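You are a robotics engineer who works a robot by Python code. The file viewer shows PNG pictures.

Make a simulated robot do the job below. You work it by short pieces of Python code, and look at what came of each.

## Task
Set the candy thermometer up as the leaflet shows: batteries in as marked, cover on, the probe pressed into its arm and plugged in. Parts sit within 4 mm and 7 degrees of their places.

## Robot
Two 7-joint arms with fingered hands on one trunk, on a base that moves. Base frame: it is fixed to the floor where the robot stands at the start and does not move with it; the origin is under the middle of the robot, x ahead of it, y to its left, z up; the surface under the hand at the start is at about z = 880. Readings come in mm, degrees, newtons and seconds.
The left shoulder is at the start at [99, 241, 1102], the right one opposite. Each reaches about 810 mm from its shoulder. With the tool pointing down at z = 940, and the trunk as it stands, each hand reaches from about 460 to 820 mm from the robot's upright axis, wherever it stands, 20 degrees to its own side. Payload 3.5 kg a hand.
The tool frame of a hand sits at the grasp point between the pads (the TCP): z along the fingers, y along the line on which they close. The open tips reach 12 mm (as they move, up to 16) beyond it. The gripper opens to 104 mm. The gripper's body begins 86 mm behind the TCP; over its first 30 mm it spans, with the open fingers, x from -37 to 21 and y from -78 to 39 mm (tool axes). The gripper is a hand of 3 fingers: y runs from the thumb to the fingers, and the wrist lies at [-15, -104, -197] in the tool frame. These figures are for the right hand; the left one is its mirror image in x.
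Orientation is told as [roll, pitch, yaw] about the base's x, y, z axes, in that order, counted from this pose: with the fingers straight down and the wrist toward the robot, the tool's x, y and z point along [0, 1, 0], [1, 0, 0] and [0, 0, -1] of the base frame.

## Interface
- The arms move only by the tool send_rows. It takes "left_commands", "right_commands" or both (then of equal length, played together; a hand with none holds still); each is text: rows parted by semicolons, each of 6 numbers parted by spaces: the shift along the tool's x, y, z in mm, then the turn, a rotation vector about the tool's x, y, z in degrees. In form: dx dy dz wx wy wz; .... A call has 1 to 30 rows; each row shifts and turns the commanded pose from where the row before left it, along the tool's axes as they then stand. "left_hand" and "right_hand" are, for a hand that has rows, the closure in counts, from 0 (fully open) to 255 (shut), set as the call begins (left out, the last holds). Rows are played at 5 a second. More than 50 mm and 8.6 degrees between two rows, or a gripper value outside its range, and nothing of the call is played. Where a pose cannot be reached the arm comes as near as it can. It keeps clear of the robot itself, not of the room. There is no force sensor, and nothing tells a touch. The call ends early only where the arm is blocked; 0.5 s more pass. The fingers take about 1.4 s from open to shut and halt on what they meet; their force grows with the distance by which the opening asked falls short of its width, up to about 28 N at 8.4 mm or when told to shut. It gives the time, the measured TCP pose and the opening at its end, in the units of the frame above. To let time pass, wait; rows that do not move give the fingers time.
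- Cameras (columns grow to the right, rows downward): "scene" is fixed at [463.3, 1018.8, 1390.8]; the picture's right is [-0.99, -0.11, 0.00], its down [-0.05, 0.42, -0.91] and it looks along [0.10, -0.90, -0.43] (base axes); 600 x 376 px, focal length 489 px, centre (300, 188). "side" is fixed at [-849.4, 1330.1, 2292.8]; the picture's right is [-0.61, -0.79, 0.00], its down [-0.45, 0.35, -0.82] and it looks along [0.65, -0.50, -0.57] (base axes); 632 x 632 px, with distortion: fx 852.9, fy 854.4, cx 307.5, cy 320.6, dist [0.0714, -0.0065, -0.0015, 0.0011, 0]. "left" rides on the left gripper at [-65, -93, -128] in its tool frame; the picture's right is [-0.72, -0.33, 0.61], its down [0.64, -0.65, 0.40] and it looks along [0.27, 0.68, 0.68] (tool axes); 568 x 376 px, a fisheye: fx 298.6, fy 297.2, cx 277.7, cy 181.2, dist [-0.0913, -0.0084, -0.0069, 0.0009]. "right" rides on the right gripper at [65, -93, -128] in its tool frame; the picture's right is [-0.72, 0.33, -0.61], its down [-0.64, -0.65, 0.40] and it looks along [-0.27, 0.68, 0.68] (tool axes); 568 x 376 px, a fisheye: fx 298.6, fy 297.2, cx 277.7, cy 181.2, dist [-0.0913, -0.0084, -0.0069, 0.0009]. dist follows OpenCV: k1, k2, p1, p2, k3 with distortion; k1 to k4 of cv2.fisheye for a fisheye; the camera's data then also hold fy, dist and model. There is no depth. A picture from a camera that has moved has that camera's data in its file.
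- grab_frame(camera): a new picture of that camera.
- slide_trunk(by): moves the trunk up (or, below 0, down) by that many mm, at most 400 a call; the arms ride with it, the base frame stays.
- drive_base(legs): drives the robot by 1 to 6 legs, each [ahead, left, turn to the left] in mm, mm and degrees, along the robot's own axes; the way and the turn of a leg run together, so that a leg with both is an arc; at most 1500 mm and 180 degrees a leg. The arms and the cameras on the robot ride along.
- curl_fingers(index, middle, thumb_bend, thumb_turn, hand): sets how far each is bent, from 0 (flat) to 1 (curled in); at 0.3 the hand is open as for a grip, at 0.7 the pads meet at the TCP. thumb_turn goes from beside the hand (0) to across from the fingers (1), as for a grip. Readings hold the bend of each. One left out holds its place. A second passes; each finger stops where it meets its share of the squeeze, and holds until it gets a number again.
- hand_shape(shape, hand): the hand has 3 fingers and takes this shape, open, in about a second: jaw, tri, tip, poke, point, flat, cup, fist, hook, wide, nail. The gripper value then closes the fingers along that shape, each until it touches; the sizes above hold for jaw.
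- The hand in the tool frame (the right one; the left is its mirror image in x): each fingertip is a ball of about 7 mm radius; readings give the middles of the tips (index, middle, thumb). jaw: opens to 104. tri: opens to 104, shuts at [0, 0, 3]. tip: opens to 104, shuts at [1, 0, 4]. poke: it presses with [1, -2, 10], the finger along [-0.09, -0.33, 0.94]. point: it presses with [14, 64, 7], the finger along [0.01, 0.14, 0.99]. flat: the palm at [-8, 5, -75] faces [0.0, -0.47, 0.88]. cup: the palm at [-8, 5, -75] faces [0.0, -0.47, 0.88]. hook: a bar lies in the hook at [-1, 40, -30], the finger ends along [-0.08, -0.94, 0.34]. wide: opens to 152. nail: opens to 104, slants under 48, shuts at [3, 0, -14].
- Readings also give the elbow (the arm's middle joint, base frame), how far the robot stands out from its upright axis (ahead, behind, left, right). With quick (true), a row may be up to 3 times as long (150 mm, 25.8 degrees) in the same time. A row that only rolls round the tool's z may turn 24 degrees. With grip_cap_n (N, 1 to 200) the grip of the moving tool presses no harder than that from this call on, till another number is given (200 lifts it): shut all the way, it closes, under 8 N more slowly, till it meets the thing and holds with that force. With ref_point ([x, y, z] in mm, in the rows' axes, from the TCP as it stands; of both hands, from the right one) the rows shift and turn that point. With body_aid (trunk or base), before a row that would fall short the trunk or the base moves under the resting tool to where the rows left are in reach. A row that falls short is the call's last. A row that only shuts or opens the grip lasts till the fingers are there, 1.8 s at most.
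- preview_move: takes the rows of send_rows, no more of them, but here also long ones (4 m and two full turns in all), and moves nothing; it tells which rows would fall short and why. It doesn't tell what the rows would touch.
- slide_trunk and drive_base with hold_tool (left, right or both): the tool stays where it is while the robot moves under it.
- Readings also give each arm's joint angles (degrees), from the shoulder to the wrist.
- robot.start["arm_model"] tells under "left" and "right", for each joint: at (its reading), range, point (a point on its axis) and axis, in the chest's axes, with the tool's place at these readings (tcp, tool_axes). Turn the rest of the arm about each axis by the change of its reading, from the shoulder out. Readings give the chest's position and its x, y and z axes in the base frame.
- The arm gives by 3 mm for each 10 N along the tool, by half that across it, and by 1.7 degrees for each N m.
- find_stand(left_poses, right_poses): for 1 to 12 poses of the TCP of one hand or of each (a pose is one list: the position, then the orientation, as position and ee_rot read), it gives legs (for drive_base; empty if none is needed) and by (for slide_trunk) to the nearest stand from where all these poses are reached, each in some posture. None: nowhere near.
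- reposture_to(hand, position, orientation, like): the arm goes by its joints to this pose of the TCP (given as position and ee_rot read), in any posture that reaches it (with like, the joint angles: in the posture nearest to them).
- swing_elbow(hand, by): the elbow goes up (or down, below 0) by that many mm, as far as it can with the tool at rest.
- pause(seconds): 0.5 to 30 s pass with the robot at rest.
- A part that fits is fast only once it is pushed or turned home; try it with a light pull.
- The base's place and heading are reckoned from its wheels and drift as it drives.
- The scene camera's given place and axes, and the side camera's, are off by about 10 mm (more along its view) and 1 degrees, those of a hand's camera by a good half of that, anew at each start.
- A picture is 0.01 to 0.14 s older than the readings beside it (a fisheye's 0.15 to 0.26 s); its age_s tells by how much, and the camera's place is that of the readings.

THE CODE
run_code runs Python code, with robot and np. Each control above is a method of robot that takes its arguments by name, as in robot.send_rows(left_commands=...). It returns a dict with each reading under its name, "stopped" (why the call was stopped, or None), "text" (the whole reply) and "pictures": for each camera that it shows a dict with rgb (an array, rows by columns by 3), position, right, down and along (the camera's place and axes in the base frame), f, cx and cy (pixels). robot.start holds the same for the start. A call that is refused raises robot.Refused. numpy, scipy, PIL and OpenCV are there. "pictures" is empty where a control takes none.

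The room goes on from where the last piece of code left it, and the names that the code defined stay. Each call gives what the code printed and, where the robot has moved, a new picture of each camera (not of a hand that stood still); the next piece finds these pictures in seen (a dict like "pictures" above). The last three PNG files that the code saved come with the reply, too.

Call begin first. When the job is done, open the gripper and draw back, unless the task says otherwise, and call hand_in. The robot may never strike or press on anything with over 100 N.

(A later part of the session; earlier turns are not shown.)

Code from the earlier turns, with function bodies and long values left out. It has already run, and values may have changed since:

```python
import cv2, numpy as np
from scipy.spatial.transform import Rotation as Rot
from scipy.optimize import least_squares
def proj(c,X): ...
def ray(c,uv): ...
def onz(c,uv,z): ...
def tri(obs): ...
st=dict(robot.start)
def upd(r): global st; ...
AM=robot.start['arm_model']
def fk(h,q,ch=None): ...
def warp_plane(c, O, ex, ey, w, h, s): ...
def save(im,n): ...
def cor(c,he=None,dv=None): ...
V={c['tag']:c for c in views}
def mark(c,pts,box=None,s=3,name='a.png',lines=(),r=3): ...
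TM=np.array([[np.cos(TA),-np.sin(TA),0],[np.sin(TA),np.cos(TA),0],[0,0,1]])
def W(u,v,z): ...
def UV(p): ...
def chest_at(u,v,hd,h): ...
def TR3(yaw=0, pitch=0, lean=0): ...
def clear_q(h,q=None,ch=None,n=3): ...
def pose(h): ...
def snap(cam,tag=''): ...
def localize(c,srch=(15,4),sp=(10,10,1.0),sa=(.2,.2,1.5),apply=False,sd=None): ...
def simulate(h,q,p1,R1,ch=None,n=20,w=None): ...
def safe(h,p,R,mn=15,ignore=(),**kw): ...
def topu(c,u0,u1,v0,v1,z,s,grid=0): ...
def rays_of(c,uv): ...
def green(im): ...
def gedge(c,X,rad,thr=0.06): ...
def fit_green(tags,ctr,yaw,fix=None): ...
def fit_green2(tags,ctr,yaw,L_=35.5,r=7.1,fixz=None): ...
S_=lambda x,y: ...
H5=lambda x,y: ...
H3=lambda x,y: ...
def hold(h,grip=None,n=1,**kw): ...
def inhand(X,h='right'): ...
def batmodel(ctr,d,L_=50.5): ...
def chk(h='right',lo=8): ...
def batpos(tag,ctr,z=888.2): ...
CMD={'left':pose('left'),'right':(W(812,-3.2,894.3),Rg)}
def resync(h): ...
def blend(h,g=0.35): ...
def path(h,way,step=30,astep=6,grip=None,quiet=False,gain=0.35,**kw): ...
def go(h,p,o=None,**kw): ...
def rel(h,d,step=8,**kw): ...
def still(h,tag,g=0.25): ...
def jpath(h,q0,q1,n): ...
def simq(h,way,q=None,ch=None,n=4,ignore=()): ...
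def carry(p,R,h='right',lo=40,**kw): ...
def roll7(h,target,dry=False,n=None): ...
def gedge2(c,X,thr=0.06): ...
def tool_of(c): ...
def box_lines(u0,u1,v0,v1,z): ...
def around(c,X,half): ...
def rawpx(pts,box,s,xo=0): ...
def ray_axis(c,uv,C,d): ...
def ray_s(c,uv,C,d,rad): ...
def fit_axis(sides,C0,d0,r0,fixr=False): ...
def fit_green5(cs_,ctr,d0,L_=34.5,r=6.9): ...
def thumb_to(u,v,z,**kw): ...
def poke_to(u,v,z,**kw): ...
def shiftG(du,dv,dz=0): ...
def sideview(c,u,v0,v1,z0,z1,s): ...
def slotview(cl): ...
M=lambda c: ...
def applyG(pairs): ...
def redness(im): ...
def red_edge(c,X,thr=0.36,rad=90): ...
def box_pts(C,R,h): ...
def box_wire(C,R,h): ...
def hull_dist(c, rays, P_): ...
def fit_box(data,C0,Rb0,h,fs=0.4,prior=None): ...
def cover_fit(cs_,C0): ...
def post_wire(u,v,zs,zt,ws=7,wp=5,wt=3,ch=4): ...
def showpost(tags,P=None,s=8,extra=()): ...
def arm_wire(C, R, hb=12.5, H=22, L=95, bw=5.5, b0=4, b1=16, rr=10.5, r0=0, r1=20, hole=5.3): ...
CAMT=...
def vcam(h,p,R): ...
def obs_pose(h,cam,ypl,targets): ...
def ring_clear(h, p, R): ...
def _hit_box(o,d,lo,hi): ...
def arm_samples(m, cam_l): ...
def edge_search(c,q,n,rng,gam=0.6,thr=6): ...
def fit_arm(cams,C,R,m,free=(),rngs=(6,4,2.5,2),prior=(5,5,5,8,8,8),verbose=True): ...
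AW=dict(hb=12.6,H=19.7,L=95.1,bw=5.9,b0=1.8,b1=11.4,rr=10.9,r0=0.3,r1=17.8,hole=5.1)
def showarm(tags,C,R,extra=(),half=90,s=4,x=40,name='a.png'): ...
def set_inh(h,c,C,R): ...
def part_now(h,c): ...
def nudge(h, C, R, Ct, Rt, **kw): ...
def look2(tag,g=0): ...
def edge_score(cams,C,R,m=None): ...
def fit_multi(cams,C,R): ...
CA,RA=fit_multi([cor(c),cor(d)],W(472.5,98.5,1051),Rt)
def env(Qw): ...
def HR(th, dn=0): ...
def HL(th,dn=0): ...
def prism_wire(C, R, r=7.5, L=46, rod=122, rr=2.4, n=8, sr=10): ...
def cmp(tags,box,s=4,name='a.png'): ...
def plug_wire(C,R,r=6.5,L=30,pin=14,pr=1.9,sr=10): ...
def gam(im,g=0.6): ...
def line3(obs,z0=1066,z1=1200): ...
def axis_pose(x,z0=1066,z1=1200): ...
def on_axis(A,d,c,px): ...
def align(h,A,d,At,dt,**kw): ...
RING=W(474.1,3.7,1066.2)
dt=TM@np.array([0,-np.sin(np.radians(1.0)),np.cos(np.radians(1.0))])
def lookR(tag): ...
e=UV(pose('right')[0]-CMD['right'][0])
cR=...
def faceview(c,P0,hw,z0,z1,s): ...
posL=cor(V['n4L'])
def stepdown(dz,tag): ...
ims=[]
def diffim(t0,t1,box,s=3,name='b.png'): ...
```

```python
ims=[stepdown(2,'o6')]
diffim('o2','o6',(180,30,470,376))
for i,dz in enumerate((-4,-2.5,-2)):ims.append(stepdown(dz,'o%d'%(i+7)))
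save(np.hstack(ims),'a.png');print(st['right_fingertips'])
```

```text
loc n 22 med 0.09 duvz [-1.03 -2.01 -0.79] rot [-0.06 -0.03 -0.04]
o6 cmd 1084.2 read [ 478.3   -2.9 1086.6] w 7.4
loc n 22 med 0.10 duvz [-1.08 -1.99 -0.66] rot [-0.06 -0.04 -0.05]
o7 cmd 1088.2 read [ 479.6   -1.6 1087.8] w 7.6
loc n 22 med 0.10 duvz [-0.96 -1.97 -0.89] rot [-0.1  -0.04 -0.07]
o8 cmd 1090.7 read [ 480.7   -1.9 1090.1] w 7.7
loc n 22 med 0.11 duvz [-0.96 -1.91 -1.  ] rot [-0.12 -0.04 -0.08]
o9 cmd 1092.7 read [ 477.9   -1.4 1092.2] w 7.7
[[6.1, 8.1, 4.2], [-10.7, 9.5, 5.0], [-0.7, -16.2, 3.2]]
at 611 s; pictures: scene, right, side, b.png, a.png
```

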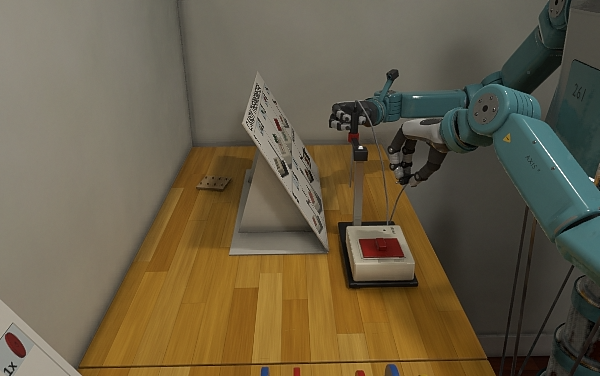

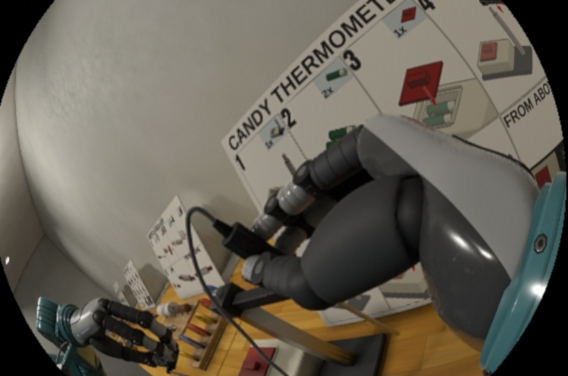

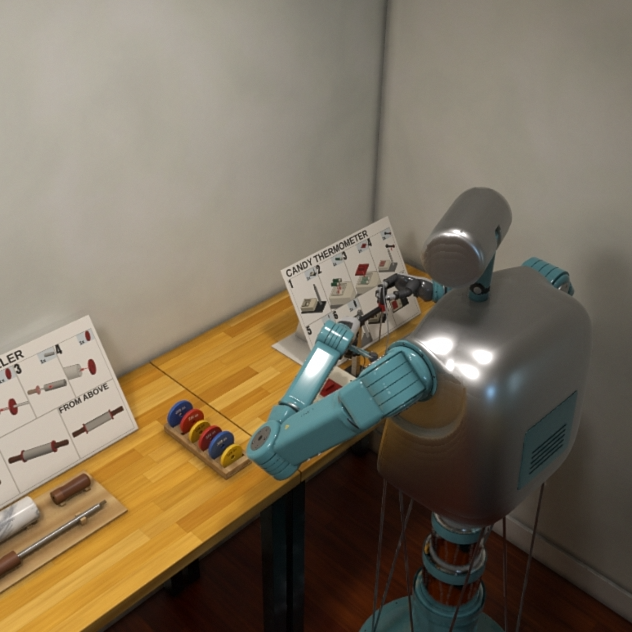

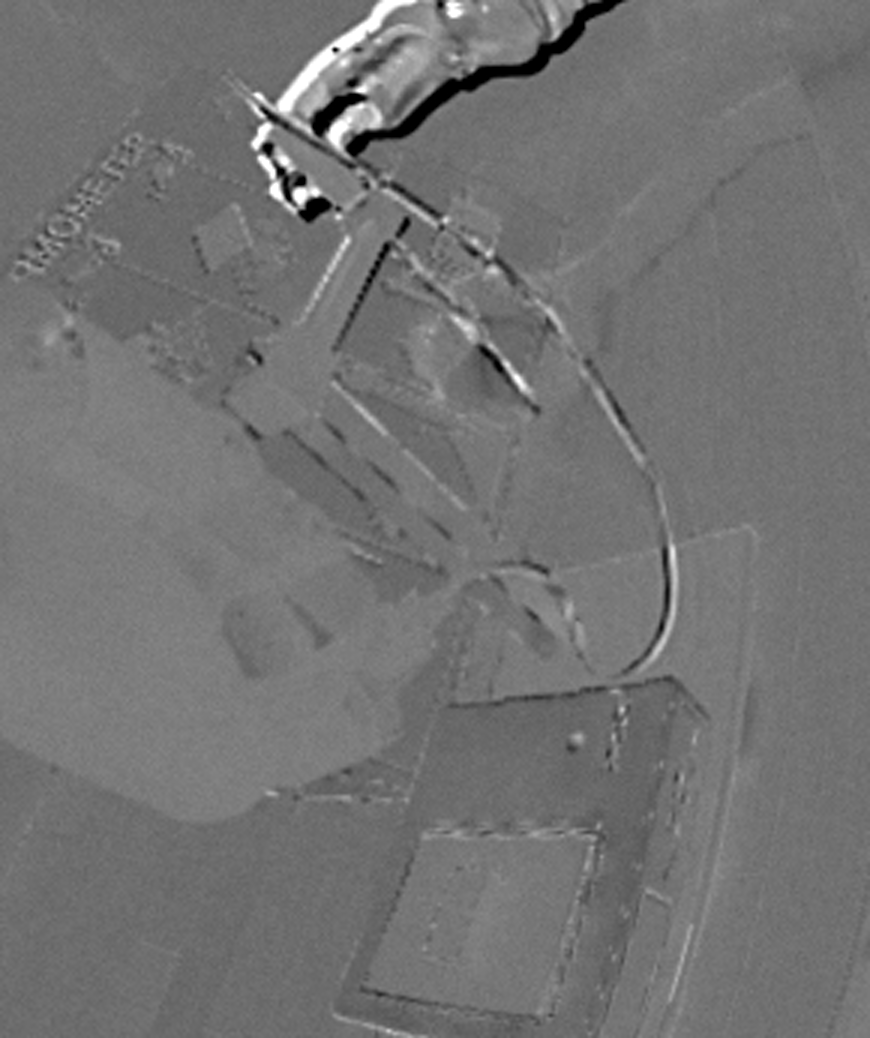

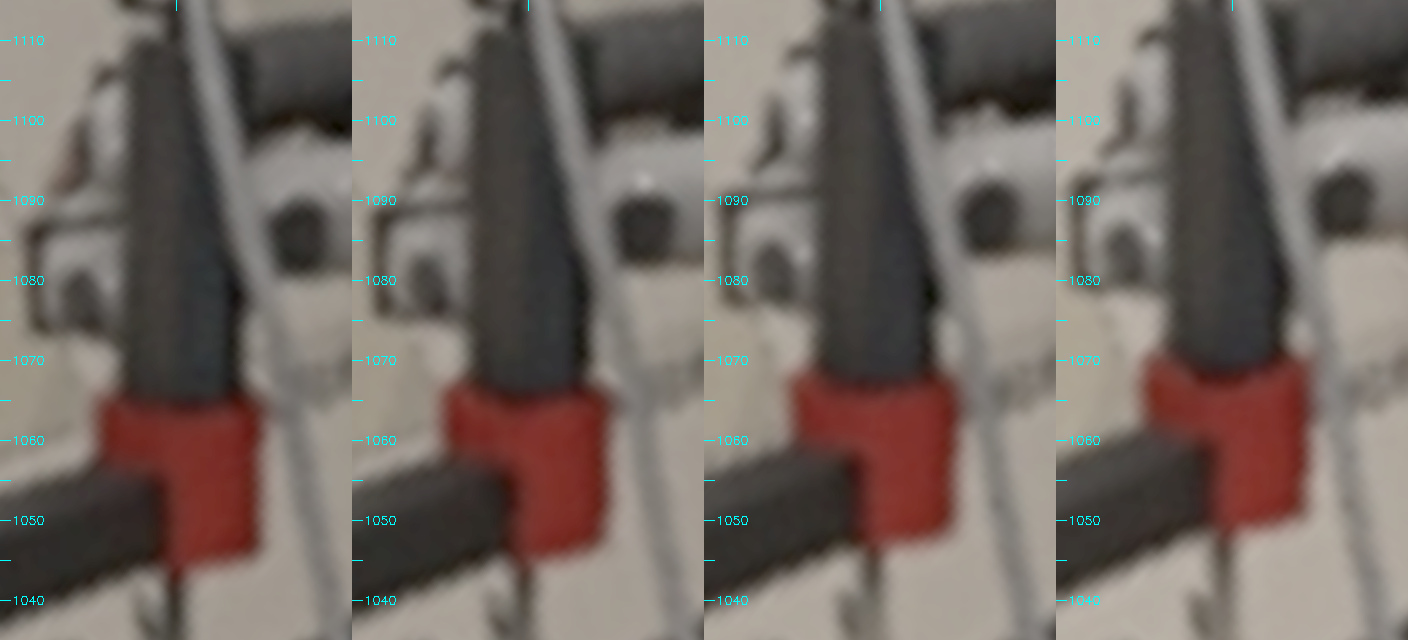

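```python
ims=[]
for i,dz in enumerate((-2,-1.7)):ims.append(stepdown(dz,'o%d'%(i+10)))
save(np.hstack(ims),'a.png')
diffim('o2','o11',(180,30,470,376))
fit_arm([cor(V['o11'])],CA,RA@Rot.from_euler('y',-3.5,degrees=True).as_matrix(),AW,rngs=(3,2),prior=(.5,.5,3,0.3,3,1));
```

```text
loc n 22 med 0.11 duvz [-0.92 -1.84 -1.02] rot [-0.13 -0.03 -0.09]
o10 cmd 1094.7 read [ 476.7   -1.5 1094.6] w 7.7
loc n 22 med 0.12 duvz [-0.83 -1.83 -1.  ] rot [-0.15 -0.02 -0.11]
o11 cmd 1096.4 read [ 477.    -1.  1095.6] w 7.7
arm [ 473.71   97.63 1050.94] rpy [  1.06  -1.45 -88.39] n [158] inl 0.74 {}
at 613 s; pictures: scene, side, a.png, b.png
```

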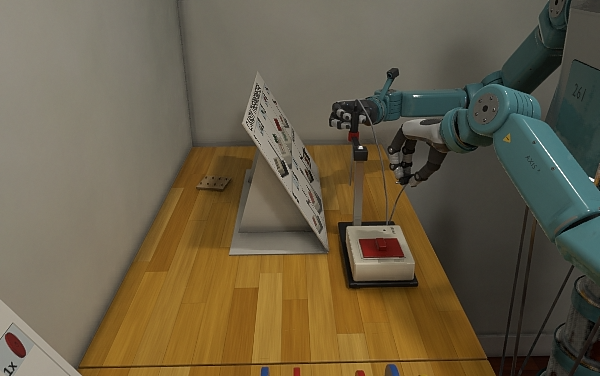

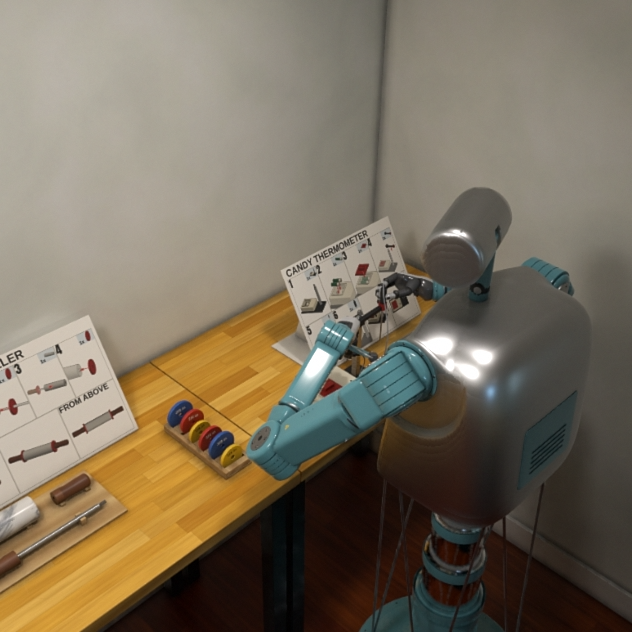

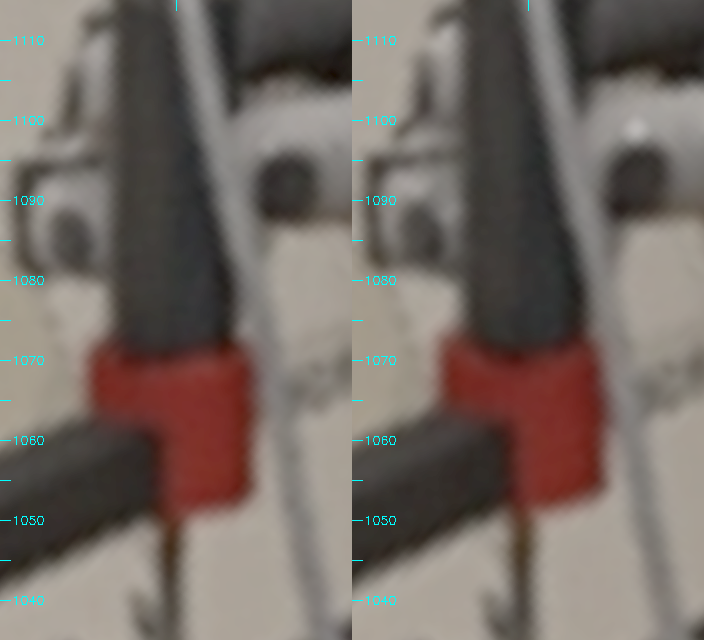

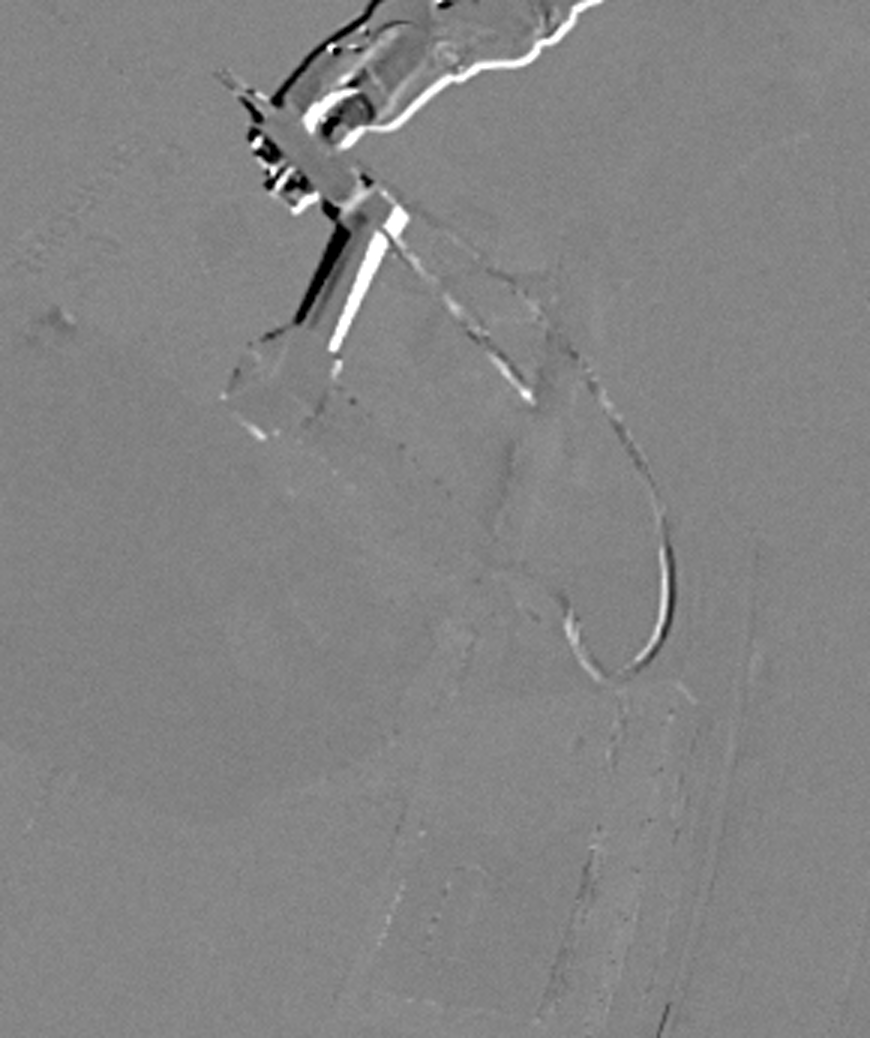

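```python
rel('right',[-1.0,0,0],gain=0,quiet=True)
ims=[stepdown(12.5,'o12'),stepdown(-4.3,'o13')]
hold('right',150,n=4)
rel('right',[0,-45,5],step=9,gain=0.3)
upd(robot.pause(seconds=0.5));d=snap('left','o14');localize(d,srch=(4,2),sp=(2,2,1),sa=(.2,.2,.3));ims.append(faceview(cor(d),RING,22,1035,1115,8))
c=snap('right','o14R');localize(c,srch=(6,3),sp=(2,2,1),sa=(.2,.2,.3))
save(np.hstack(ims),'a.png')
CA2,RA2,_=fit_arm([cor(d),cor(c)],CA,RA,AW,rngs=(3,2));print('ring',UV(CA2+RA2@np.array([95.1,0,17.8])),st['left_gripper_width'])
cmp(['m6','n0L','o14'],(245,190,345,290),6,'b.png')
```

```text
off by [ 2.2 -2.2  2.8]
loc n 22 med 0.09 duvz [-1.11 -1.97 -0.69] rot [-0.06 -0.03 -0.05]
o12 cmd 1083.9 read [ 478.8   -3.3 1086.7] w 7.5
loc n 22 med 0.12 duvz [-1.11 -1.99 -0.7 ] rot [-0.05 -0.06 -0.04]
o13 cmd 1088.2 read [ 477.3   -3.1 1088.6] w 7.5
right w 41.9 [[6.7, 28.0, 3.8], [-11.4, 27.4, 4.2], [1.0, -28.3, 2.3]]
right uvz [ 477.7  -47.7 1093. ] ypl [-0.2  0.6 92.8] w 41.9 J [  6.  45.  -2.  84. 139. -56.  -2.] elb [  96. -211. 1102.] [(73, 'beam', 'fing'), (99, 'leaf', 'fing'), (103, 'wedge', 'fing')]
loc n 22 med 0.10 duvz [-0.82 -2.04 -1.32] rot [-0.13 -0.08 -0.08]
loc n 22 med 0.08 duvz [-0.11 -0.39  2.5 ] rot [-0.16 -0.05  0.15]
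arm [ 472.32   99.54 1051.57] rpy [  1.13   2.52 -88.7 ] n [156, 127] inl 0.67 {}
ring [ 474.2    3.8 1065.2] 8.2
at 622 s; pictures: scene, right, side, a.png, b.png
```

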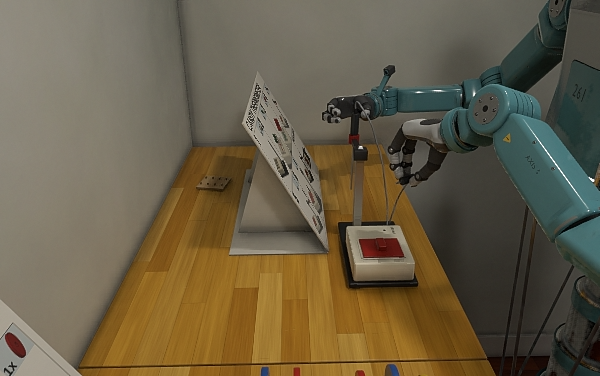

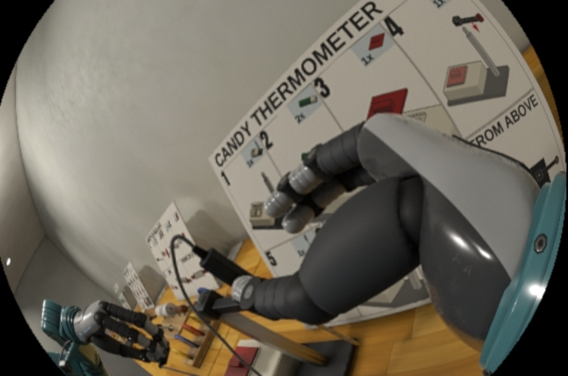

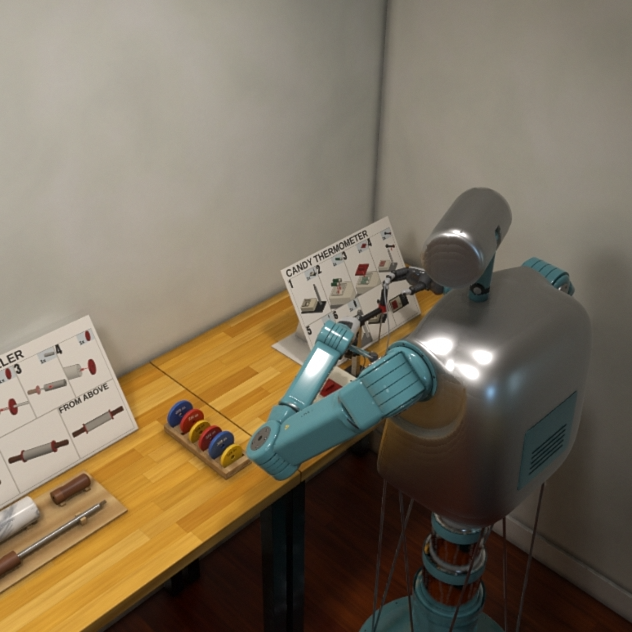

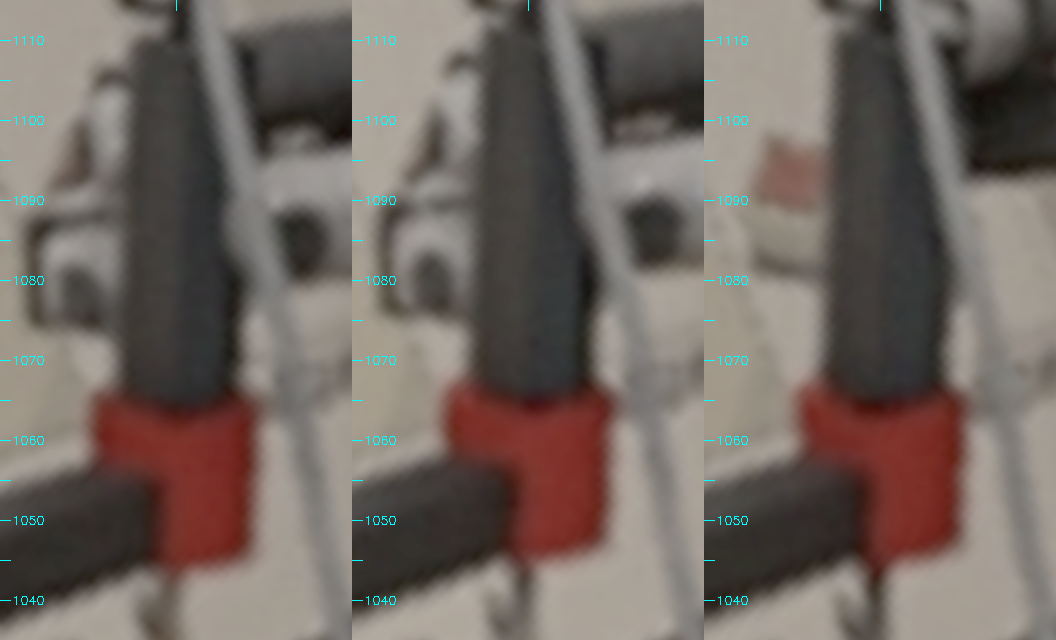

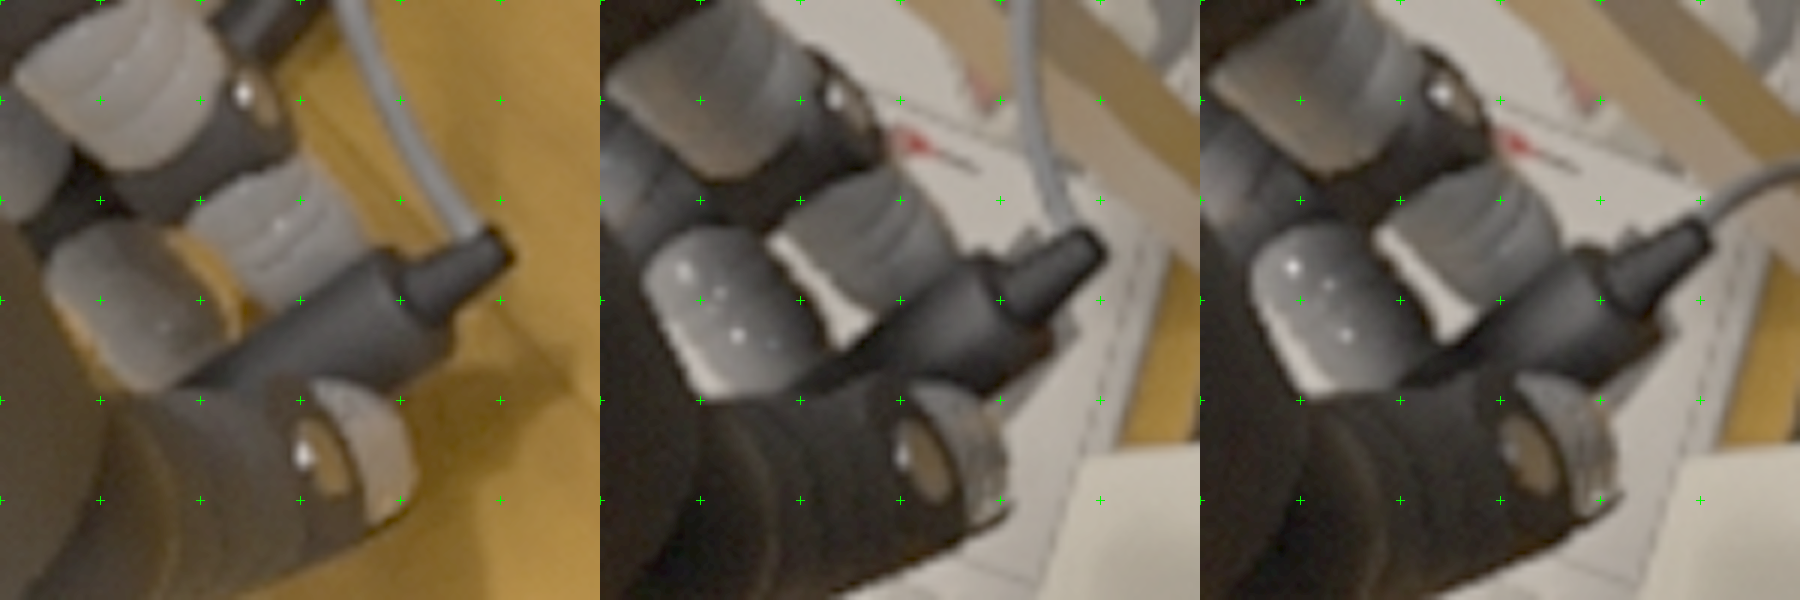

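```python
JACK=W(429.9,160.8,931)
safe('right',W(470,-110,1110),HR(90),step=15)
ql=np.array(st['left_joint angles'],float)
res=[]
for u in(-300,-220,-140):
  for v in(60,140,220):
    for hd in(0,-15,-30):
      for tr in(100,205):
        ch=chest_at(u,v,hd,tr)
        q=simulate('left',ql,W(380,200,1060),TR3(-40,-20,0),ch,n=8)[-1][0]
        for th in(5,):
            o=simulate('left',q,W(400,161,1020),HL(th),ch,n=12);o2=simulate('left',o[-1][0],W(430,161,950),HL(th),ch,n=5)
            er=max(e for _,e in o+o2)
            if er<2:
                q2=o2[-1][0];lo,hi=np.array(AM['left']['range']).T;mg=np.minimum(q2-lo,hi-q2).min()
                res.append((round(mg),u,v,hd,tr,th,q2.round().tolist(),UV(fk('left',q2,ch)[2][3]).round().tolist()))
for r_ in sorted(res,reverse=True)[:25]:print(r_)
```

```text
right uvz [ 469.4 -110.7 1108.6] ypl [ 0.2 -0.2 89.9] w 41.9 J [  7.  50.   3.  77. 140. -65.  -3.] elb [ 101. -230. 1125.] [(102, 'rwall', 'wrist'), (115, 'leaf', 'fing'), (119, 'wedge', 'fing')]
at 623 s; pictures: scene, right, side
```

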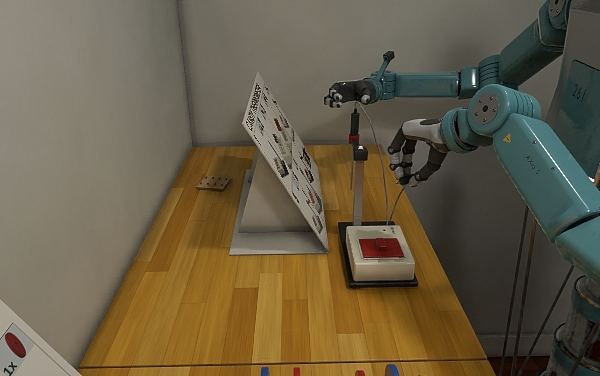

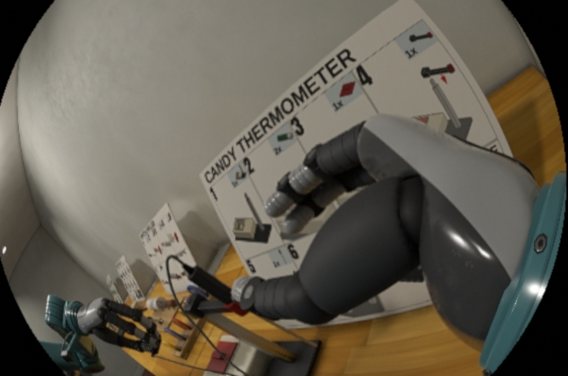

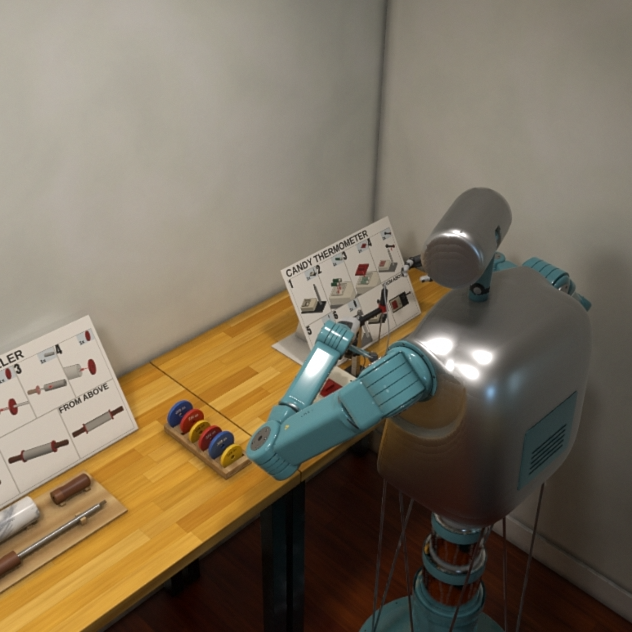

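```python
def ik(h,p,R,ch,q0,wm=0.02):
    lo,hi=np.array(AM[h]['range']).T;mid=(lo+hi)/2;hw=(hi-lo)/2
    def f(q):
        p_,R_,_,_=fk(h,q,ch);return np.r_[p_-p,Rot.from_matrix(R_@R.T).as_rotvec()*200,wm*30*((q-mid)/hw)**3]
    s=least_squares(f,np.clip(q0,lo+1,hi-1),bounds=(lo,hi),max_nfev=40);return s.x,np.linalg.norm(s.fun[:6]),np.minimum(s.x-lo,hi-s.x).min()
res=[]
for th in(0,-20):
 for u,v,hd,tr in[(-220,60,0,100),(-220,0,0,100),(-150,60,0,100),(-150,60,-15,100),(-250,100,-20,50),(-250,160,-30,50),(-200,160,-30,100),(-200,160,0,50),(-280,60,0,0),(-280,120,-15,0),(-150,0,0,160)]:
    ch=chest_at(u,v,hd,tr)
    for q0 in([20,0,-40,80,-60,-80,-60],[20,0,-40,80,120,80,-10]):
        q,e,mg=ik('left',W(430,161,950),HL(th),ch,np.array(q0,float))
        print(th,(u,v,hd,tr),q.round(),'err %.0f mg %.0f'%(e,mg),'elb',UV(fk('left',q,ch)[2][3]).round())
```

```text
0 (-220, 60, 0, 100) [  69.    1. -102.   62.  -15. -104. -156.] err 0 mg 11 elb [ 113.  279. 1054.]
0 (-220, 60, 0, 100) [ 40.  -7. -46.  62. 108.  81.   0.] err 0 mg 16 elb [ 26. 242. 963.]
0 (-220, 0, 0, 100) [  62.   13.  -89.   72.  -29. -100. -163.] err 0 mg 9 elb [  94.  281. 1028.]
0 (-220, 0, 0, 100) [ 34.  -1. -39.  72. 107.  74.  -4.] err 0 mg 22 elb [  5. 219. 944.]
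0 (-150, 60, 0, 100) [  53.    8.  -84.   81.  -41. -110. -172.] err 0 mg 0 elb [136. 313. 991.]
0 (-150, 60, 0, 100) [ 26.  -5. -46.  81. 101.  83.  -8.] err 0 mg 18 elb [ 35. 255. 926.]
0 (-150, 60, -15, 100) [  42.   25.  -73.   96.  -48. -115. -172.] err 13 mg 0 elb [168. 331. 972.]
0 (-150, 60, -15, 100) [ 14.   1. -29.  97.  96.  82. -12.] err 0 mg 24 elb [ 33. 250. 905.]
0 (-250, 100, -20, 50) [  61.   27.  -76.   88.  -32. -115. -172.] err 7 mg 0 elb [160. 326. 978.]
0 (-250, 100, -20, 50) [ 31.   0. -23.  89. 101.  81. -18.] err 0 mg 23 elb [ 33. 244. 878.]
0 (-250, 160, -30, 50) [  52.   29.  -65.   88.  -40. -115. -172.] err 24 mg 0 elb [176. 337. 956.]
0 (-250, 160, -30, 50) [ 29.  -0. -16.  90.  97.  84. -18.] err 0 mg 23 elb [ 45. 255. 874.]
0 (-200, 160, -30, 100) [  40.   22.  -60.   84.  -50. -115. -172.] err 17 mg 0 elb [170. 328. 966.]
0 (-200, 160, -30, 100) [ 21.  -2. -19.  87.  93.  87. -10.] err 0 mg 21 elb [ 52. 269. 915.]
0 (-200, 160, 0, 50) [  77.  -13. -104.   58.   -8. -113. -160.] err 0 mg 2 elb [ 147.  305. 1030.]
0 (-200, 160, 0, 50) [ 48. -18. -56.  58. 112.  94.  -4.] err 0 mg 5 elb [ 71. 285. 941.]
0 (-280, 60, 0, 0) [  97.    2. -116.   71.   11. -106. -153.] err 0 mg 9 elb [ 122.  283. 1057.]
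0 (-280, 60, 0, 0) [ 53.  -7. -43.  71. 115.  82. -16.] err 0 mg 16 elb [ 30. 243. 887.]
0 (-280, 120, -15, 0) [ 108.    8. -132.   83.   33. -113. -136.] err 0 mg 2 elb [ 179.  269. 1109.]
0 (-280, 120, -15, 0) [ 44.  -3. -30.  83. 106.  85. -22.] err 0 mg 20 elb [ 46. 250. 858.]
0 (-150, 0, 0, 160) [  50.   14.  -90.   74.  -36. -104. -159.] err 0 mg 11 elb [ 116.  283. 1050.]
0 (-150, 0, 0, 160) [ 22.   0. -40.  74. 100.  75.   4.] err 0 mg 23 elb [ 13. 224. 981.]
-20 (-220, 60, 0, 100) [  58.   18.  -86.   81.  -38.  -83. -166.] err 0 mg 6 elb [  79.  365. 1016.]
-20 (-220, 60, 0, 100) [ 32.   5. -43.  81. 113.  58.  -7.] err 0 mg 28 elb [ -8. 307. 935.]
-20 (-220, 0, 0, 100) [  57.   27.  -85.   87.  -38.  -80. -165.] err 0 mg 7 elb [  66.  354. 1024.]
-20 (-220, 0, 0, 100) [ 27.  10. -34.  87. 115.  51.  -9.] err 0 mg 33 elb [-30. 276. 927.]
-20 (-150, 60, 0, 100) [  57.   23.  -92.   96.  -39.  -96. -168.] err 0 mg 4 elb [ 138.  390. 1012.]
-20 (-150, 60, 0, 100) [ 20.   7. -43.  96. 110.  62. -12.] err 0 mg 30 elb [  4. 319. 912.]
-20 (-150, 60, -15, 100) [  46.   40.  -83.  110.  -44. -104. -169.] err 0 mg 3 elb [ 176.  398. 1008.]
-20 (-150, 60, -15, 100) [  9.  19. -33. 110. 111.  70. -11.] err 0 mg 34 elb [ 32. 346. 913.]
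-20 (-250, 100, -20, 50) [  73.   41.  -98.  104.  -22. -105. -160.] err 0 mg 10 elb [ 178.  389. 1037.]
-20 (-250, 100, -20, 50) [ 22.  13. -22. 104. 117.  64. -22.] err 0 mg 36 elb [ 14. 319. 867.]
-20 (-250, 160, -30, 50) [  70.   45.  -95.  107.  -21. -113. -161.] err 0 mg 2 elb [ 215.  392. 1033.]
-20 (-250, 160, -30, 50) [ 18.  10. -15. 107. 112.  67. -23.] err 0 mg 33 elb [ 26. 328. 860.]
-20 (-200, 160, -30, 100) [  48.   40.  -80.  103.  -37. -111. -166.] err 0 mg 4 elb [ 210.  398. 1016.]
-20 (-200, 160, -30, 100) [ 11.  11. -22. 103. 105.  71. -12.] err 0 mg 34 elb [ 40. 352. 906.]
-20 (-200, 160, 0, 50) [  75.    4. -102.   83.  -21. -101. -165.] err 0 mg 7 elb [ 158.  392. 1019.]
-20 (-200, 160, 0, 50) [ 39.  -4. -54.  83. 115.  74. -14.] err 0 mg 19 elb [ 46. 355. 898.]
-20 (-280, 60, 0, 0) [  86.   20.  -98.   89.  -16.  -89. -166.] err 0 mg 6 elb [ 102.  377. 1010.]
-20 (-280, 60, 0, 0) [ 43.   1. -35.  89. 124.  59. -27.] err 0 mg 24 elb [ -6. 289. 851.]
-20 (-280, 120, -15, 0) [  87.   32. -102.  100.  -13. -103. -163.] err 0 mg 9 elb [ 167.  392. 1024.]
-20 (-280, 120, -15, 0) [ 35.   7. -26. 100. 120.  66. -30.] err 0 mg 30 elb [ 21. 311. 832.]
-20 (-150, 0, 0, 160) [  46.   28.  -88.   87.  -46.  -84. -159.] err 0 mg 13 elb [  91.  355. 1053.]
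-20 (-150, 0, 0, 160) [ 17.  14. -41.  87. 106.  56.   4.] err 0 mg 37 elb [-13. 295. 977.]
at 623 s; pictures: none, as the robot has not moved
```

```python
c=V['m6'];cc=cor(c);tp,tR=tool_of(c)
def on_toolx(c,px,x):
    cc=cor(c);tp,tR=tool_of(c);o=tR.T@(cc['position']-tp);d=tR.T@ray(cc,np.array(px,float));return o+d*(x-o[0])/d[0]
im=gam(mark(cc,[],(170,110,340,310),6,None));save(im,'a.png')
save(topu(cor(V['g18']),380,510,120,280,933,7,10),'b.png')
for px in[(286.5,206.5),(257,176),(296,268)]:print(on_toolx(c,px,-15 if px[1]<250 else -9).round(1))
```

```text
[-15.   10.9 -12.8]
[-15.   25.8 -31.9]
[ -9.  -30.  -21.6]
at 623 s; pictures: a.png, b.png
```

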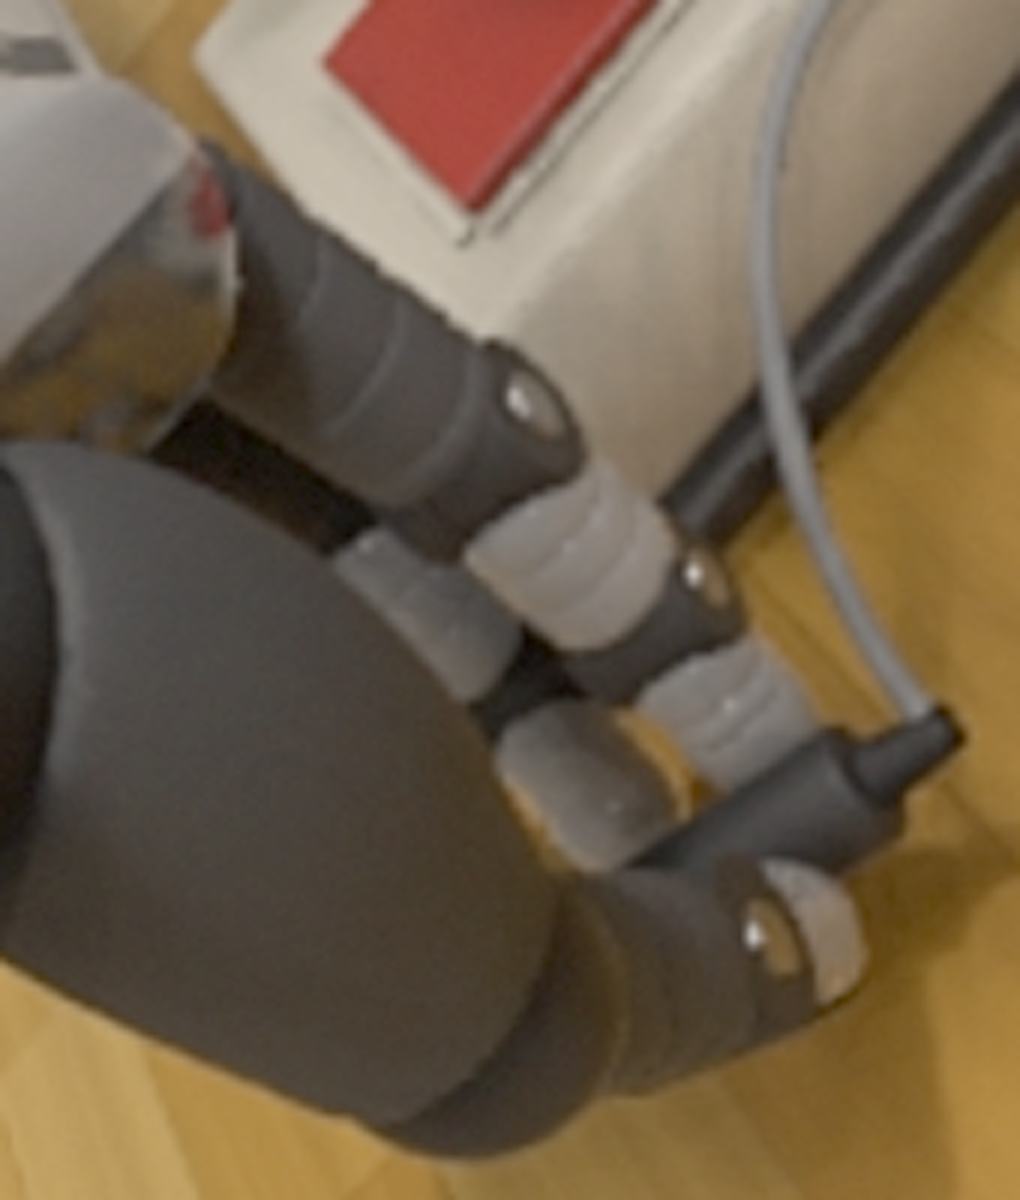

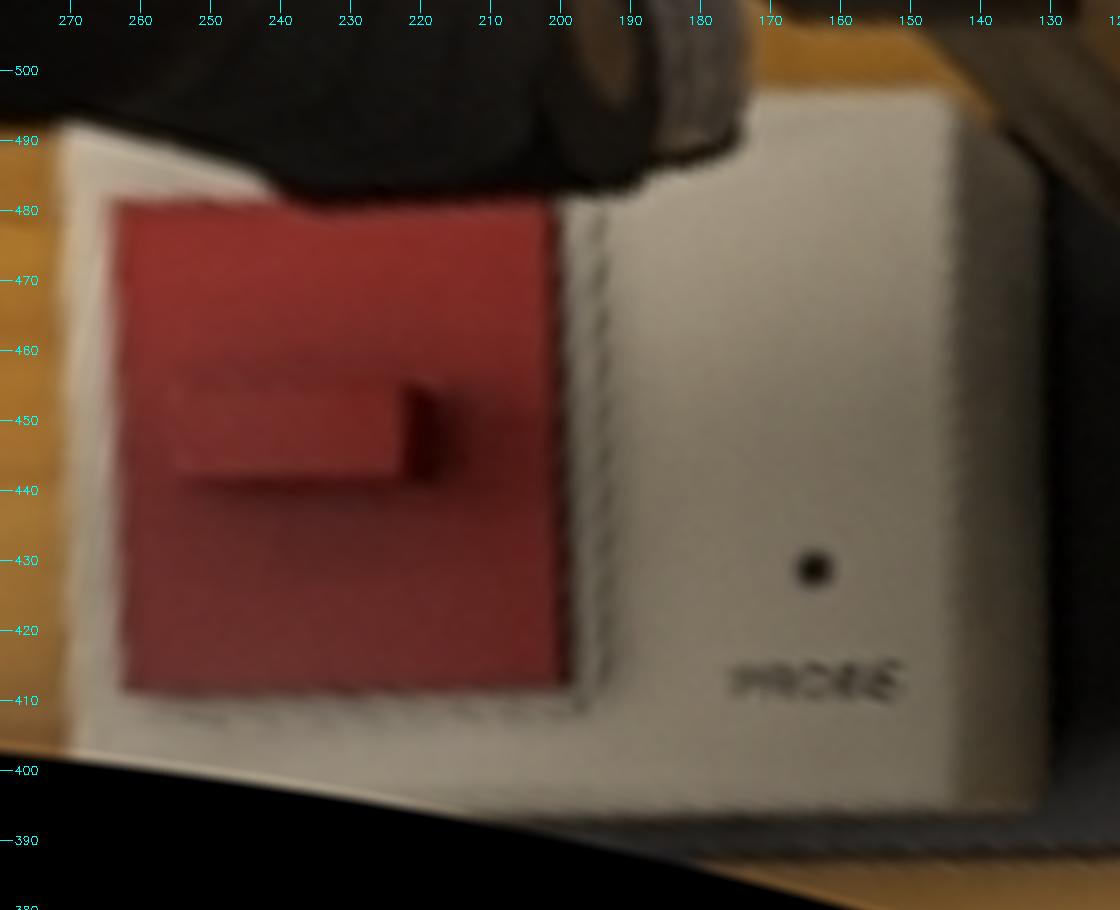

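```python
def blob(c,X,h=7):
    q=proj(c,X)[0];x0,y0=int(round(q[0]))-h,int(round(q[1]))-h
    if x0<0 or y0<0 or x0+2*h+1>568 or y0+2*h+1>376:return None
    a=c['rgb'][y0:y0+2*h+1,x0:x0+2*h+1].astype(float).mean(2);bg=np.median(a);w=np.clip(bg*0.75-a,0,None)
    if w.max()<0.2*bg or (w>0).sum()>70 or w[0].any() or w[-1].any() or w[:,0].any() or w[:,-1].any():return None
    yy,xx=np.mgrid[:2*h+1,:2*h+1];return np.array([x0+(w*xx).sum()/w.sum(),y0+(w*yy).sum()/w.sum()])
obs=[]
for t,c in V.items():
    if c.get('cam') in('left','right') and c.get('dv') is not None and 'tp' in c:
        cc=cor(c);d=JACK-cc['position']
        if d@cc['along']<0.5*np.linalg.norm(d) or np.linalg.norm(d)>400:continue
        b=blob(cc,JACK)
        if b is not None:obs.append((t,cc,b))
seenpos=[];use=[]
for t,cc,b in obs:
    if all(np.linalg.norm(cc['position']-p)>15 for p in seenpos):
        seenpos.append(cc['position']);use.append((t,cc,b));print(t,UV(cc['position']).round(),UV(onz(cc,b,931)).round(1))
X,e=tri([(cc,b) for t,cc,b in use]);print(UV(X).round(2),np.round(e,1))
```

```text
body1 [ 432.  250. 1238.] [428.9 164.5 931. ]
body2 [ 409.  233. 1172.] [429.  164.5 931. ]
body4 [ 338.  286. 1146.] [429.1 164.5 931. ]
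body5 [ 434.  337. 1186.] [429.  164.3 931. ]
r4 [ 336.  225. 1225.] [429.1 164.4 931. ]
i1 [ 357.  152. 1196.] [429.1 164.5 931. ]
i3L [ 242.  295. 1078.] [429.3 164.5 931. ]
j0 [ 521.  321. 1187.] [428.9 164.5 931. ]
q926 [ 211.  252. 1075.] [430.7 163.4 931. ]
k1 [ 274.  120. 1258.] [429.1 164.6 931. ]
k1L [ 223.  289. 1247.] [429.2 164.2 931. ]
c9 [ 349.  294. 1075.] [428.8 164.4 931. ]
c14 [ 350.  297. 1119.] [429.1 163.2 931. ]
pt0 [ 375.   46. 1277.] [429.1 164.5 931. ]
pt1 [ 355.  -19. 1168.] [429.5 164.7 931. ]
g4 [ 372.   32. 1245.] [428.8 164.7 931. ]
g4R [ 265.  -27. 1128.] [429.4 164.6 931. ]
g6 [ 374.   33. 1227.] [428.8 164.4 931. ]
g7 [ 390.   33. 1237.] [428.9 164.6 931. ]
g8 [ 395.   12. 1229.] [429.2 164.5 931. ]
g10 [ 389.   20. 1203.] [429.  164.7 931. ]
n0L [ 272.  272. 1158.] [429.1 164.4 931. ]
[429.  164.4 931.4] [0.2 0.2 0.3 0.1 0.  0.1 0.3 0.3 0.9 0.1 0.1 0.5 0.9 0.1 0.3 0.2 0.2 0.2 0.1 0.2 0.1 0.2]
at 623 s; pictures: none, as the robot has not moved
```

```python
JACK=W(429.0,164.4,931.4)
def obsR(cam,R,targets):
    p=cam-R@CAMT['right'][0];c=vcam('right',p,R);return p,proj(c,targets).round().tolist()
T_=[JACK,JACK+[0,0,45],W(473,3,950),W(472,98,950)]
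for b in[(-150,60,0,120),(-170,90,-10,110),(-130,70,-8,130)]:
    ch=chest_at(*b);q,e,mg=ik('left',W(426,167,950),HL(10),ch,np.array([20,0,-40,80,120,80,-10.]))
    print(b,'left',q.round(),'err %.0f mg %.0f'%(e,mg),'elb',UV(fk('left',q,ch)[2][3]).round(),clear_q('left',q,ch,3))
    for cam,R in[((340,-170,1040),HR(75,25)),((330,-150,1030),HR(60,30)),((330,-170,1040),TR3(30,-30,0)),((320,-140,1050),TR3(25,-25,20)),((340,-130,1040),HR(55,45))]:
        p,px=obsR(W(*cam),R,T_);q,e,mg=ik('right',p,R,ch,np.array([20,40,-20,90,130,-40,0.]))
        print('   ',cam,'tcp',UV(p).round(),px,q.round(),'err %.0f'%e,clear_q('right',q,ch,3))
```

```text
(-150, 60, 0, 120) left [ 30. -11. -45.  66.  99.  92.  -0.] err 0 mg 12 elb [ 50. 224. 963.] [(6, 'body', 'fing'), (20, 'table', 'flange'), (60, 'post', 'fing')]
    (340, -170, 1040) tcp [ 453. -109.  927.] [[57.0, 279.0], [33.0, 253.0], [136.0, 222.0], [82.0, 237.0]] [ 31.  38. -32.  88.  71. -25.  45.] err 0 [(36, 'rwall', 'elbow'), (45, 'table', 'fing'), (61, 'leaf', 'fing')]
    (330, -150, 1030) tcp [ 450. -129.  910.] [[19.0, 301.0], [-3.0, 273.0], [84.0, 229.0], [34.0, 254.0]] [ 22.  33. -24.  98.  26. -32.  82.] err 0 [(31, 'table', 'fing'), (56, 'rwall', 'elbow'), (68, 'leaf', 'fing')]
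    (330, -170, 1040) tcp [ 488. -154.  976.] [[58.0, 31.0], [79.0, -0.0], [121.0, 97.0], [97.0, 47.0]] [ 43.  40. -32.  92.  57. -37.  -6.] err 0 [(25, 'rwall', 'elbow'), (86, 'leaf', 'fing'), (90, 'wedge', 'fing')]
    (320, -140, 1050) tcp [458. -95. 960.] [[80.0, 103.0], [90.0, 65.0], [188.0, 160.0], [135.0, 110.0]] [ 45.  39. -37.  90.  71. -39.  -2.] err 0 [(34, 'rwall', 'elbow'), (84, 'beam', 'fing'), (85, 'table', 'fing')]
    (340, -130, 1040) tcp [ 442. -147.  904.] [[-16.0, 272.0], [-29.0, 242.0], [42.0, 201.0], [-7.0, 223.0]] [ 28.  36. -31. 104.  16. -52.  91.] err 0 [(35, 'table', 'fing'), (42, 'rwall', 'elbow'), (77, 'leaf', 'fing')]
(-170, 90, -10, 110) left [ 29.  -9. -35.  71.  95.  93.  -4.] err 0 mg 14 elb [ 55. 230. 946.] [(6, 'body', 'fing'), (20, 'table', 'flange'), (60, 'post', 'fing')]
    (340, -170, 1040) tcp [ 453. -109.  927.] [[57.0, 279.0], [33.0, 253.0], [136.0, 222.0], [82.0, 237.0]] [ 46.  25. -38.  70.  85. -31.  25.] err 0 [(45, 'table', 'fing'), (61, 'leaf', 'fing'), (64, 'wedge', 'fing')]
    (330, -150, 1030) tcp [ 450. -129.  910.] [[19.0, 301.0], [-3.0, 273.0], [84.0, 229.0], [34.0, 254.0]] [ 41.  27. -40.  82.  39. -28.  73.] err 0 [(31, 'table', 'fing'), (68, 'leaf', 'fing'), (71, 'wedge', 'fing')]
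    (330, -170, 1040) tcp [ 488. -154.  976.] [[58.0, 31.0], [79.0, -0.0], [121.0, 97.0], [97.0, 47.0]] [ 58.  27. -41.  72.  70. -38. -23.] err 0 [(73, 'rwall', 'elbow'), (86, 'leaf', 'fing'), (90, 'wedge', 'fing')]
    (320, -140, 1050) tcp [458. -95. 960.] [[80.0, 103.0], [90.0, 65.0], [188.0, 160.0], [135.0, 110.0]] [ 61.  26. -49.  70.  86. -40. -18.] err 0 [(78, 'rwall', 'elbow'), (84, 'beam', 'fing'), (85, 'table', 'fing')]
    (340, -130, 1040) tcp [ 442. -147.  904.] [[-16.0, 272.0], [-29.0, 242.0], [42.0, 201.0], [-7.0, 223.0]] [ 46.  30. -45.  88.  24. -46.  86.] err 0 [(35, 'table', 'fing'), (69, 'rwall', 'elbow'), (77, 'leaf', 'fing')]
(-130, 70, -8, 130) left [ 21.  -8. -37.  76.  92.  92.  -2.] err 0 mg 15 elb [ 53. 228. 952.] [(6, 'body', 'fing'), (20, 'table', 'flange'), (60, 'post', 'fing')]
    (340, -170, 1040) tcp [ 453. -109.  927.] [[57.0, 279.0], [33.0, 253.0], [136.0, 222.0], [82.0, 237.0]] [ 36.  29. -35.  82.  76. -28.  34.] err 0 [(45, 'table', 'fing'), (61, 'leaf', 'fing'), (62, 'rwall', 'elbow')]
    (330, -150, 1030) tcp [ 450. -129.  910.] [[19.0, 301.0], [-3.0, 273.0], [84.0, 229.0], [34.0, 254.0]] [ 29.  28. -33.  92.  29. -30.  77.] err 0 [(31, 'table', 'fing'), (68, 'leaf', 'fing'), (69, 'rwall', 'elbow')]
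    (330, -170, 1040) tcp [ 488. -154.  976.] [[58.0, 31.0], [79.0, -0.0], [121.0, 97.0], [97.0, 47.0]] [ 50.  34. -43.  86.  61. -35. -10.] err 0 [(34, 'rwall', 'elbow'), (86, 'leaf', 'fing'), (90, 'wedge', 'fing')]
    (320, -140, 1050) tcp [458. -95. 960.] [[80.0, 103.0], [90.0, 65.0], [188.0, 160.0], [135.0, 110.0]] [ 50.  31. -45.  84.  75. -38.  -8.] err 0 [(47, 'rwall', 'elbow'), (84, 'beam', 'fing'), (85, 'table', 'fing')]
    (340, -130, 1040) tcp [ 442. -147.  904.] [[-16.0, 272.0], [-29.0, 242.0], [42.0, 201.0], [-7.0, 223.0]] [ 34.  31. -39.  98.  17. -49.  88.] err 0 [(35, 'table', 'fing'), (55, 'rwall', 'elbow'), (77, 'leaf', 'fing')]
at 623 s; pictures: none, as the robot has not moved
```

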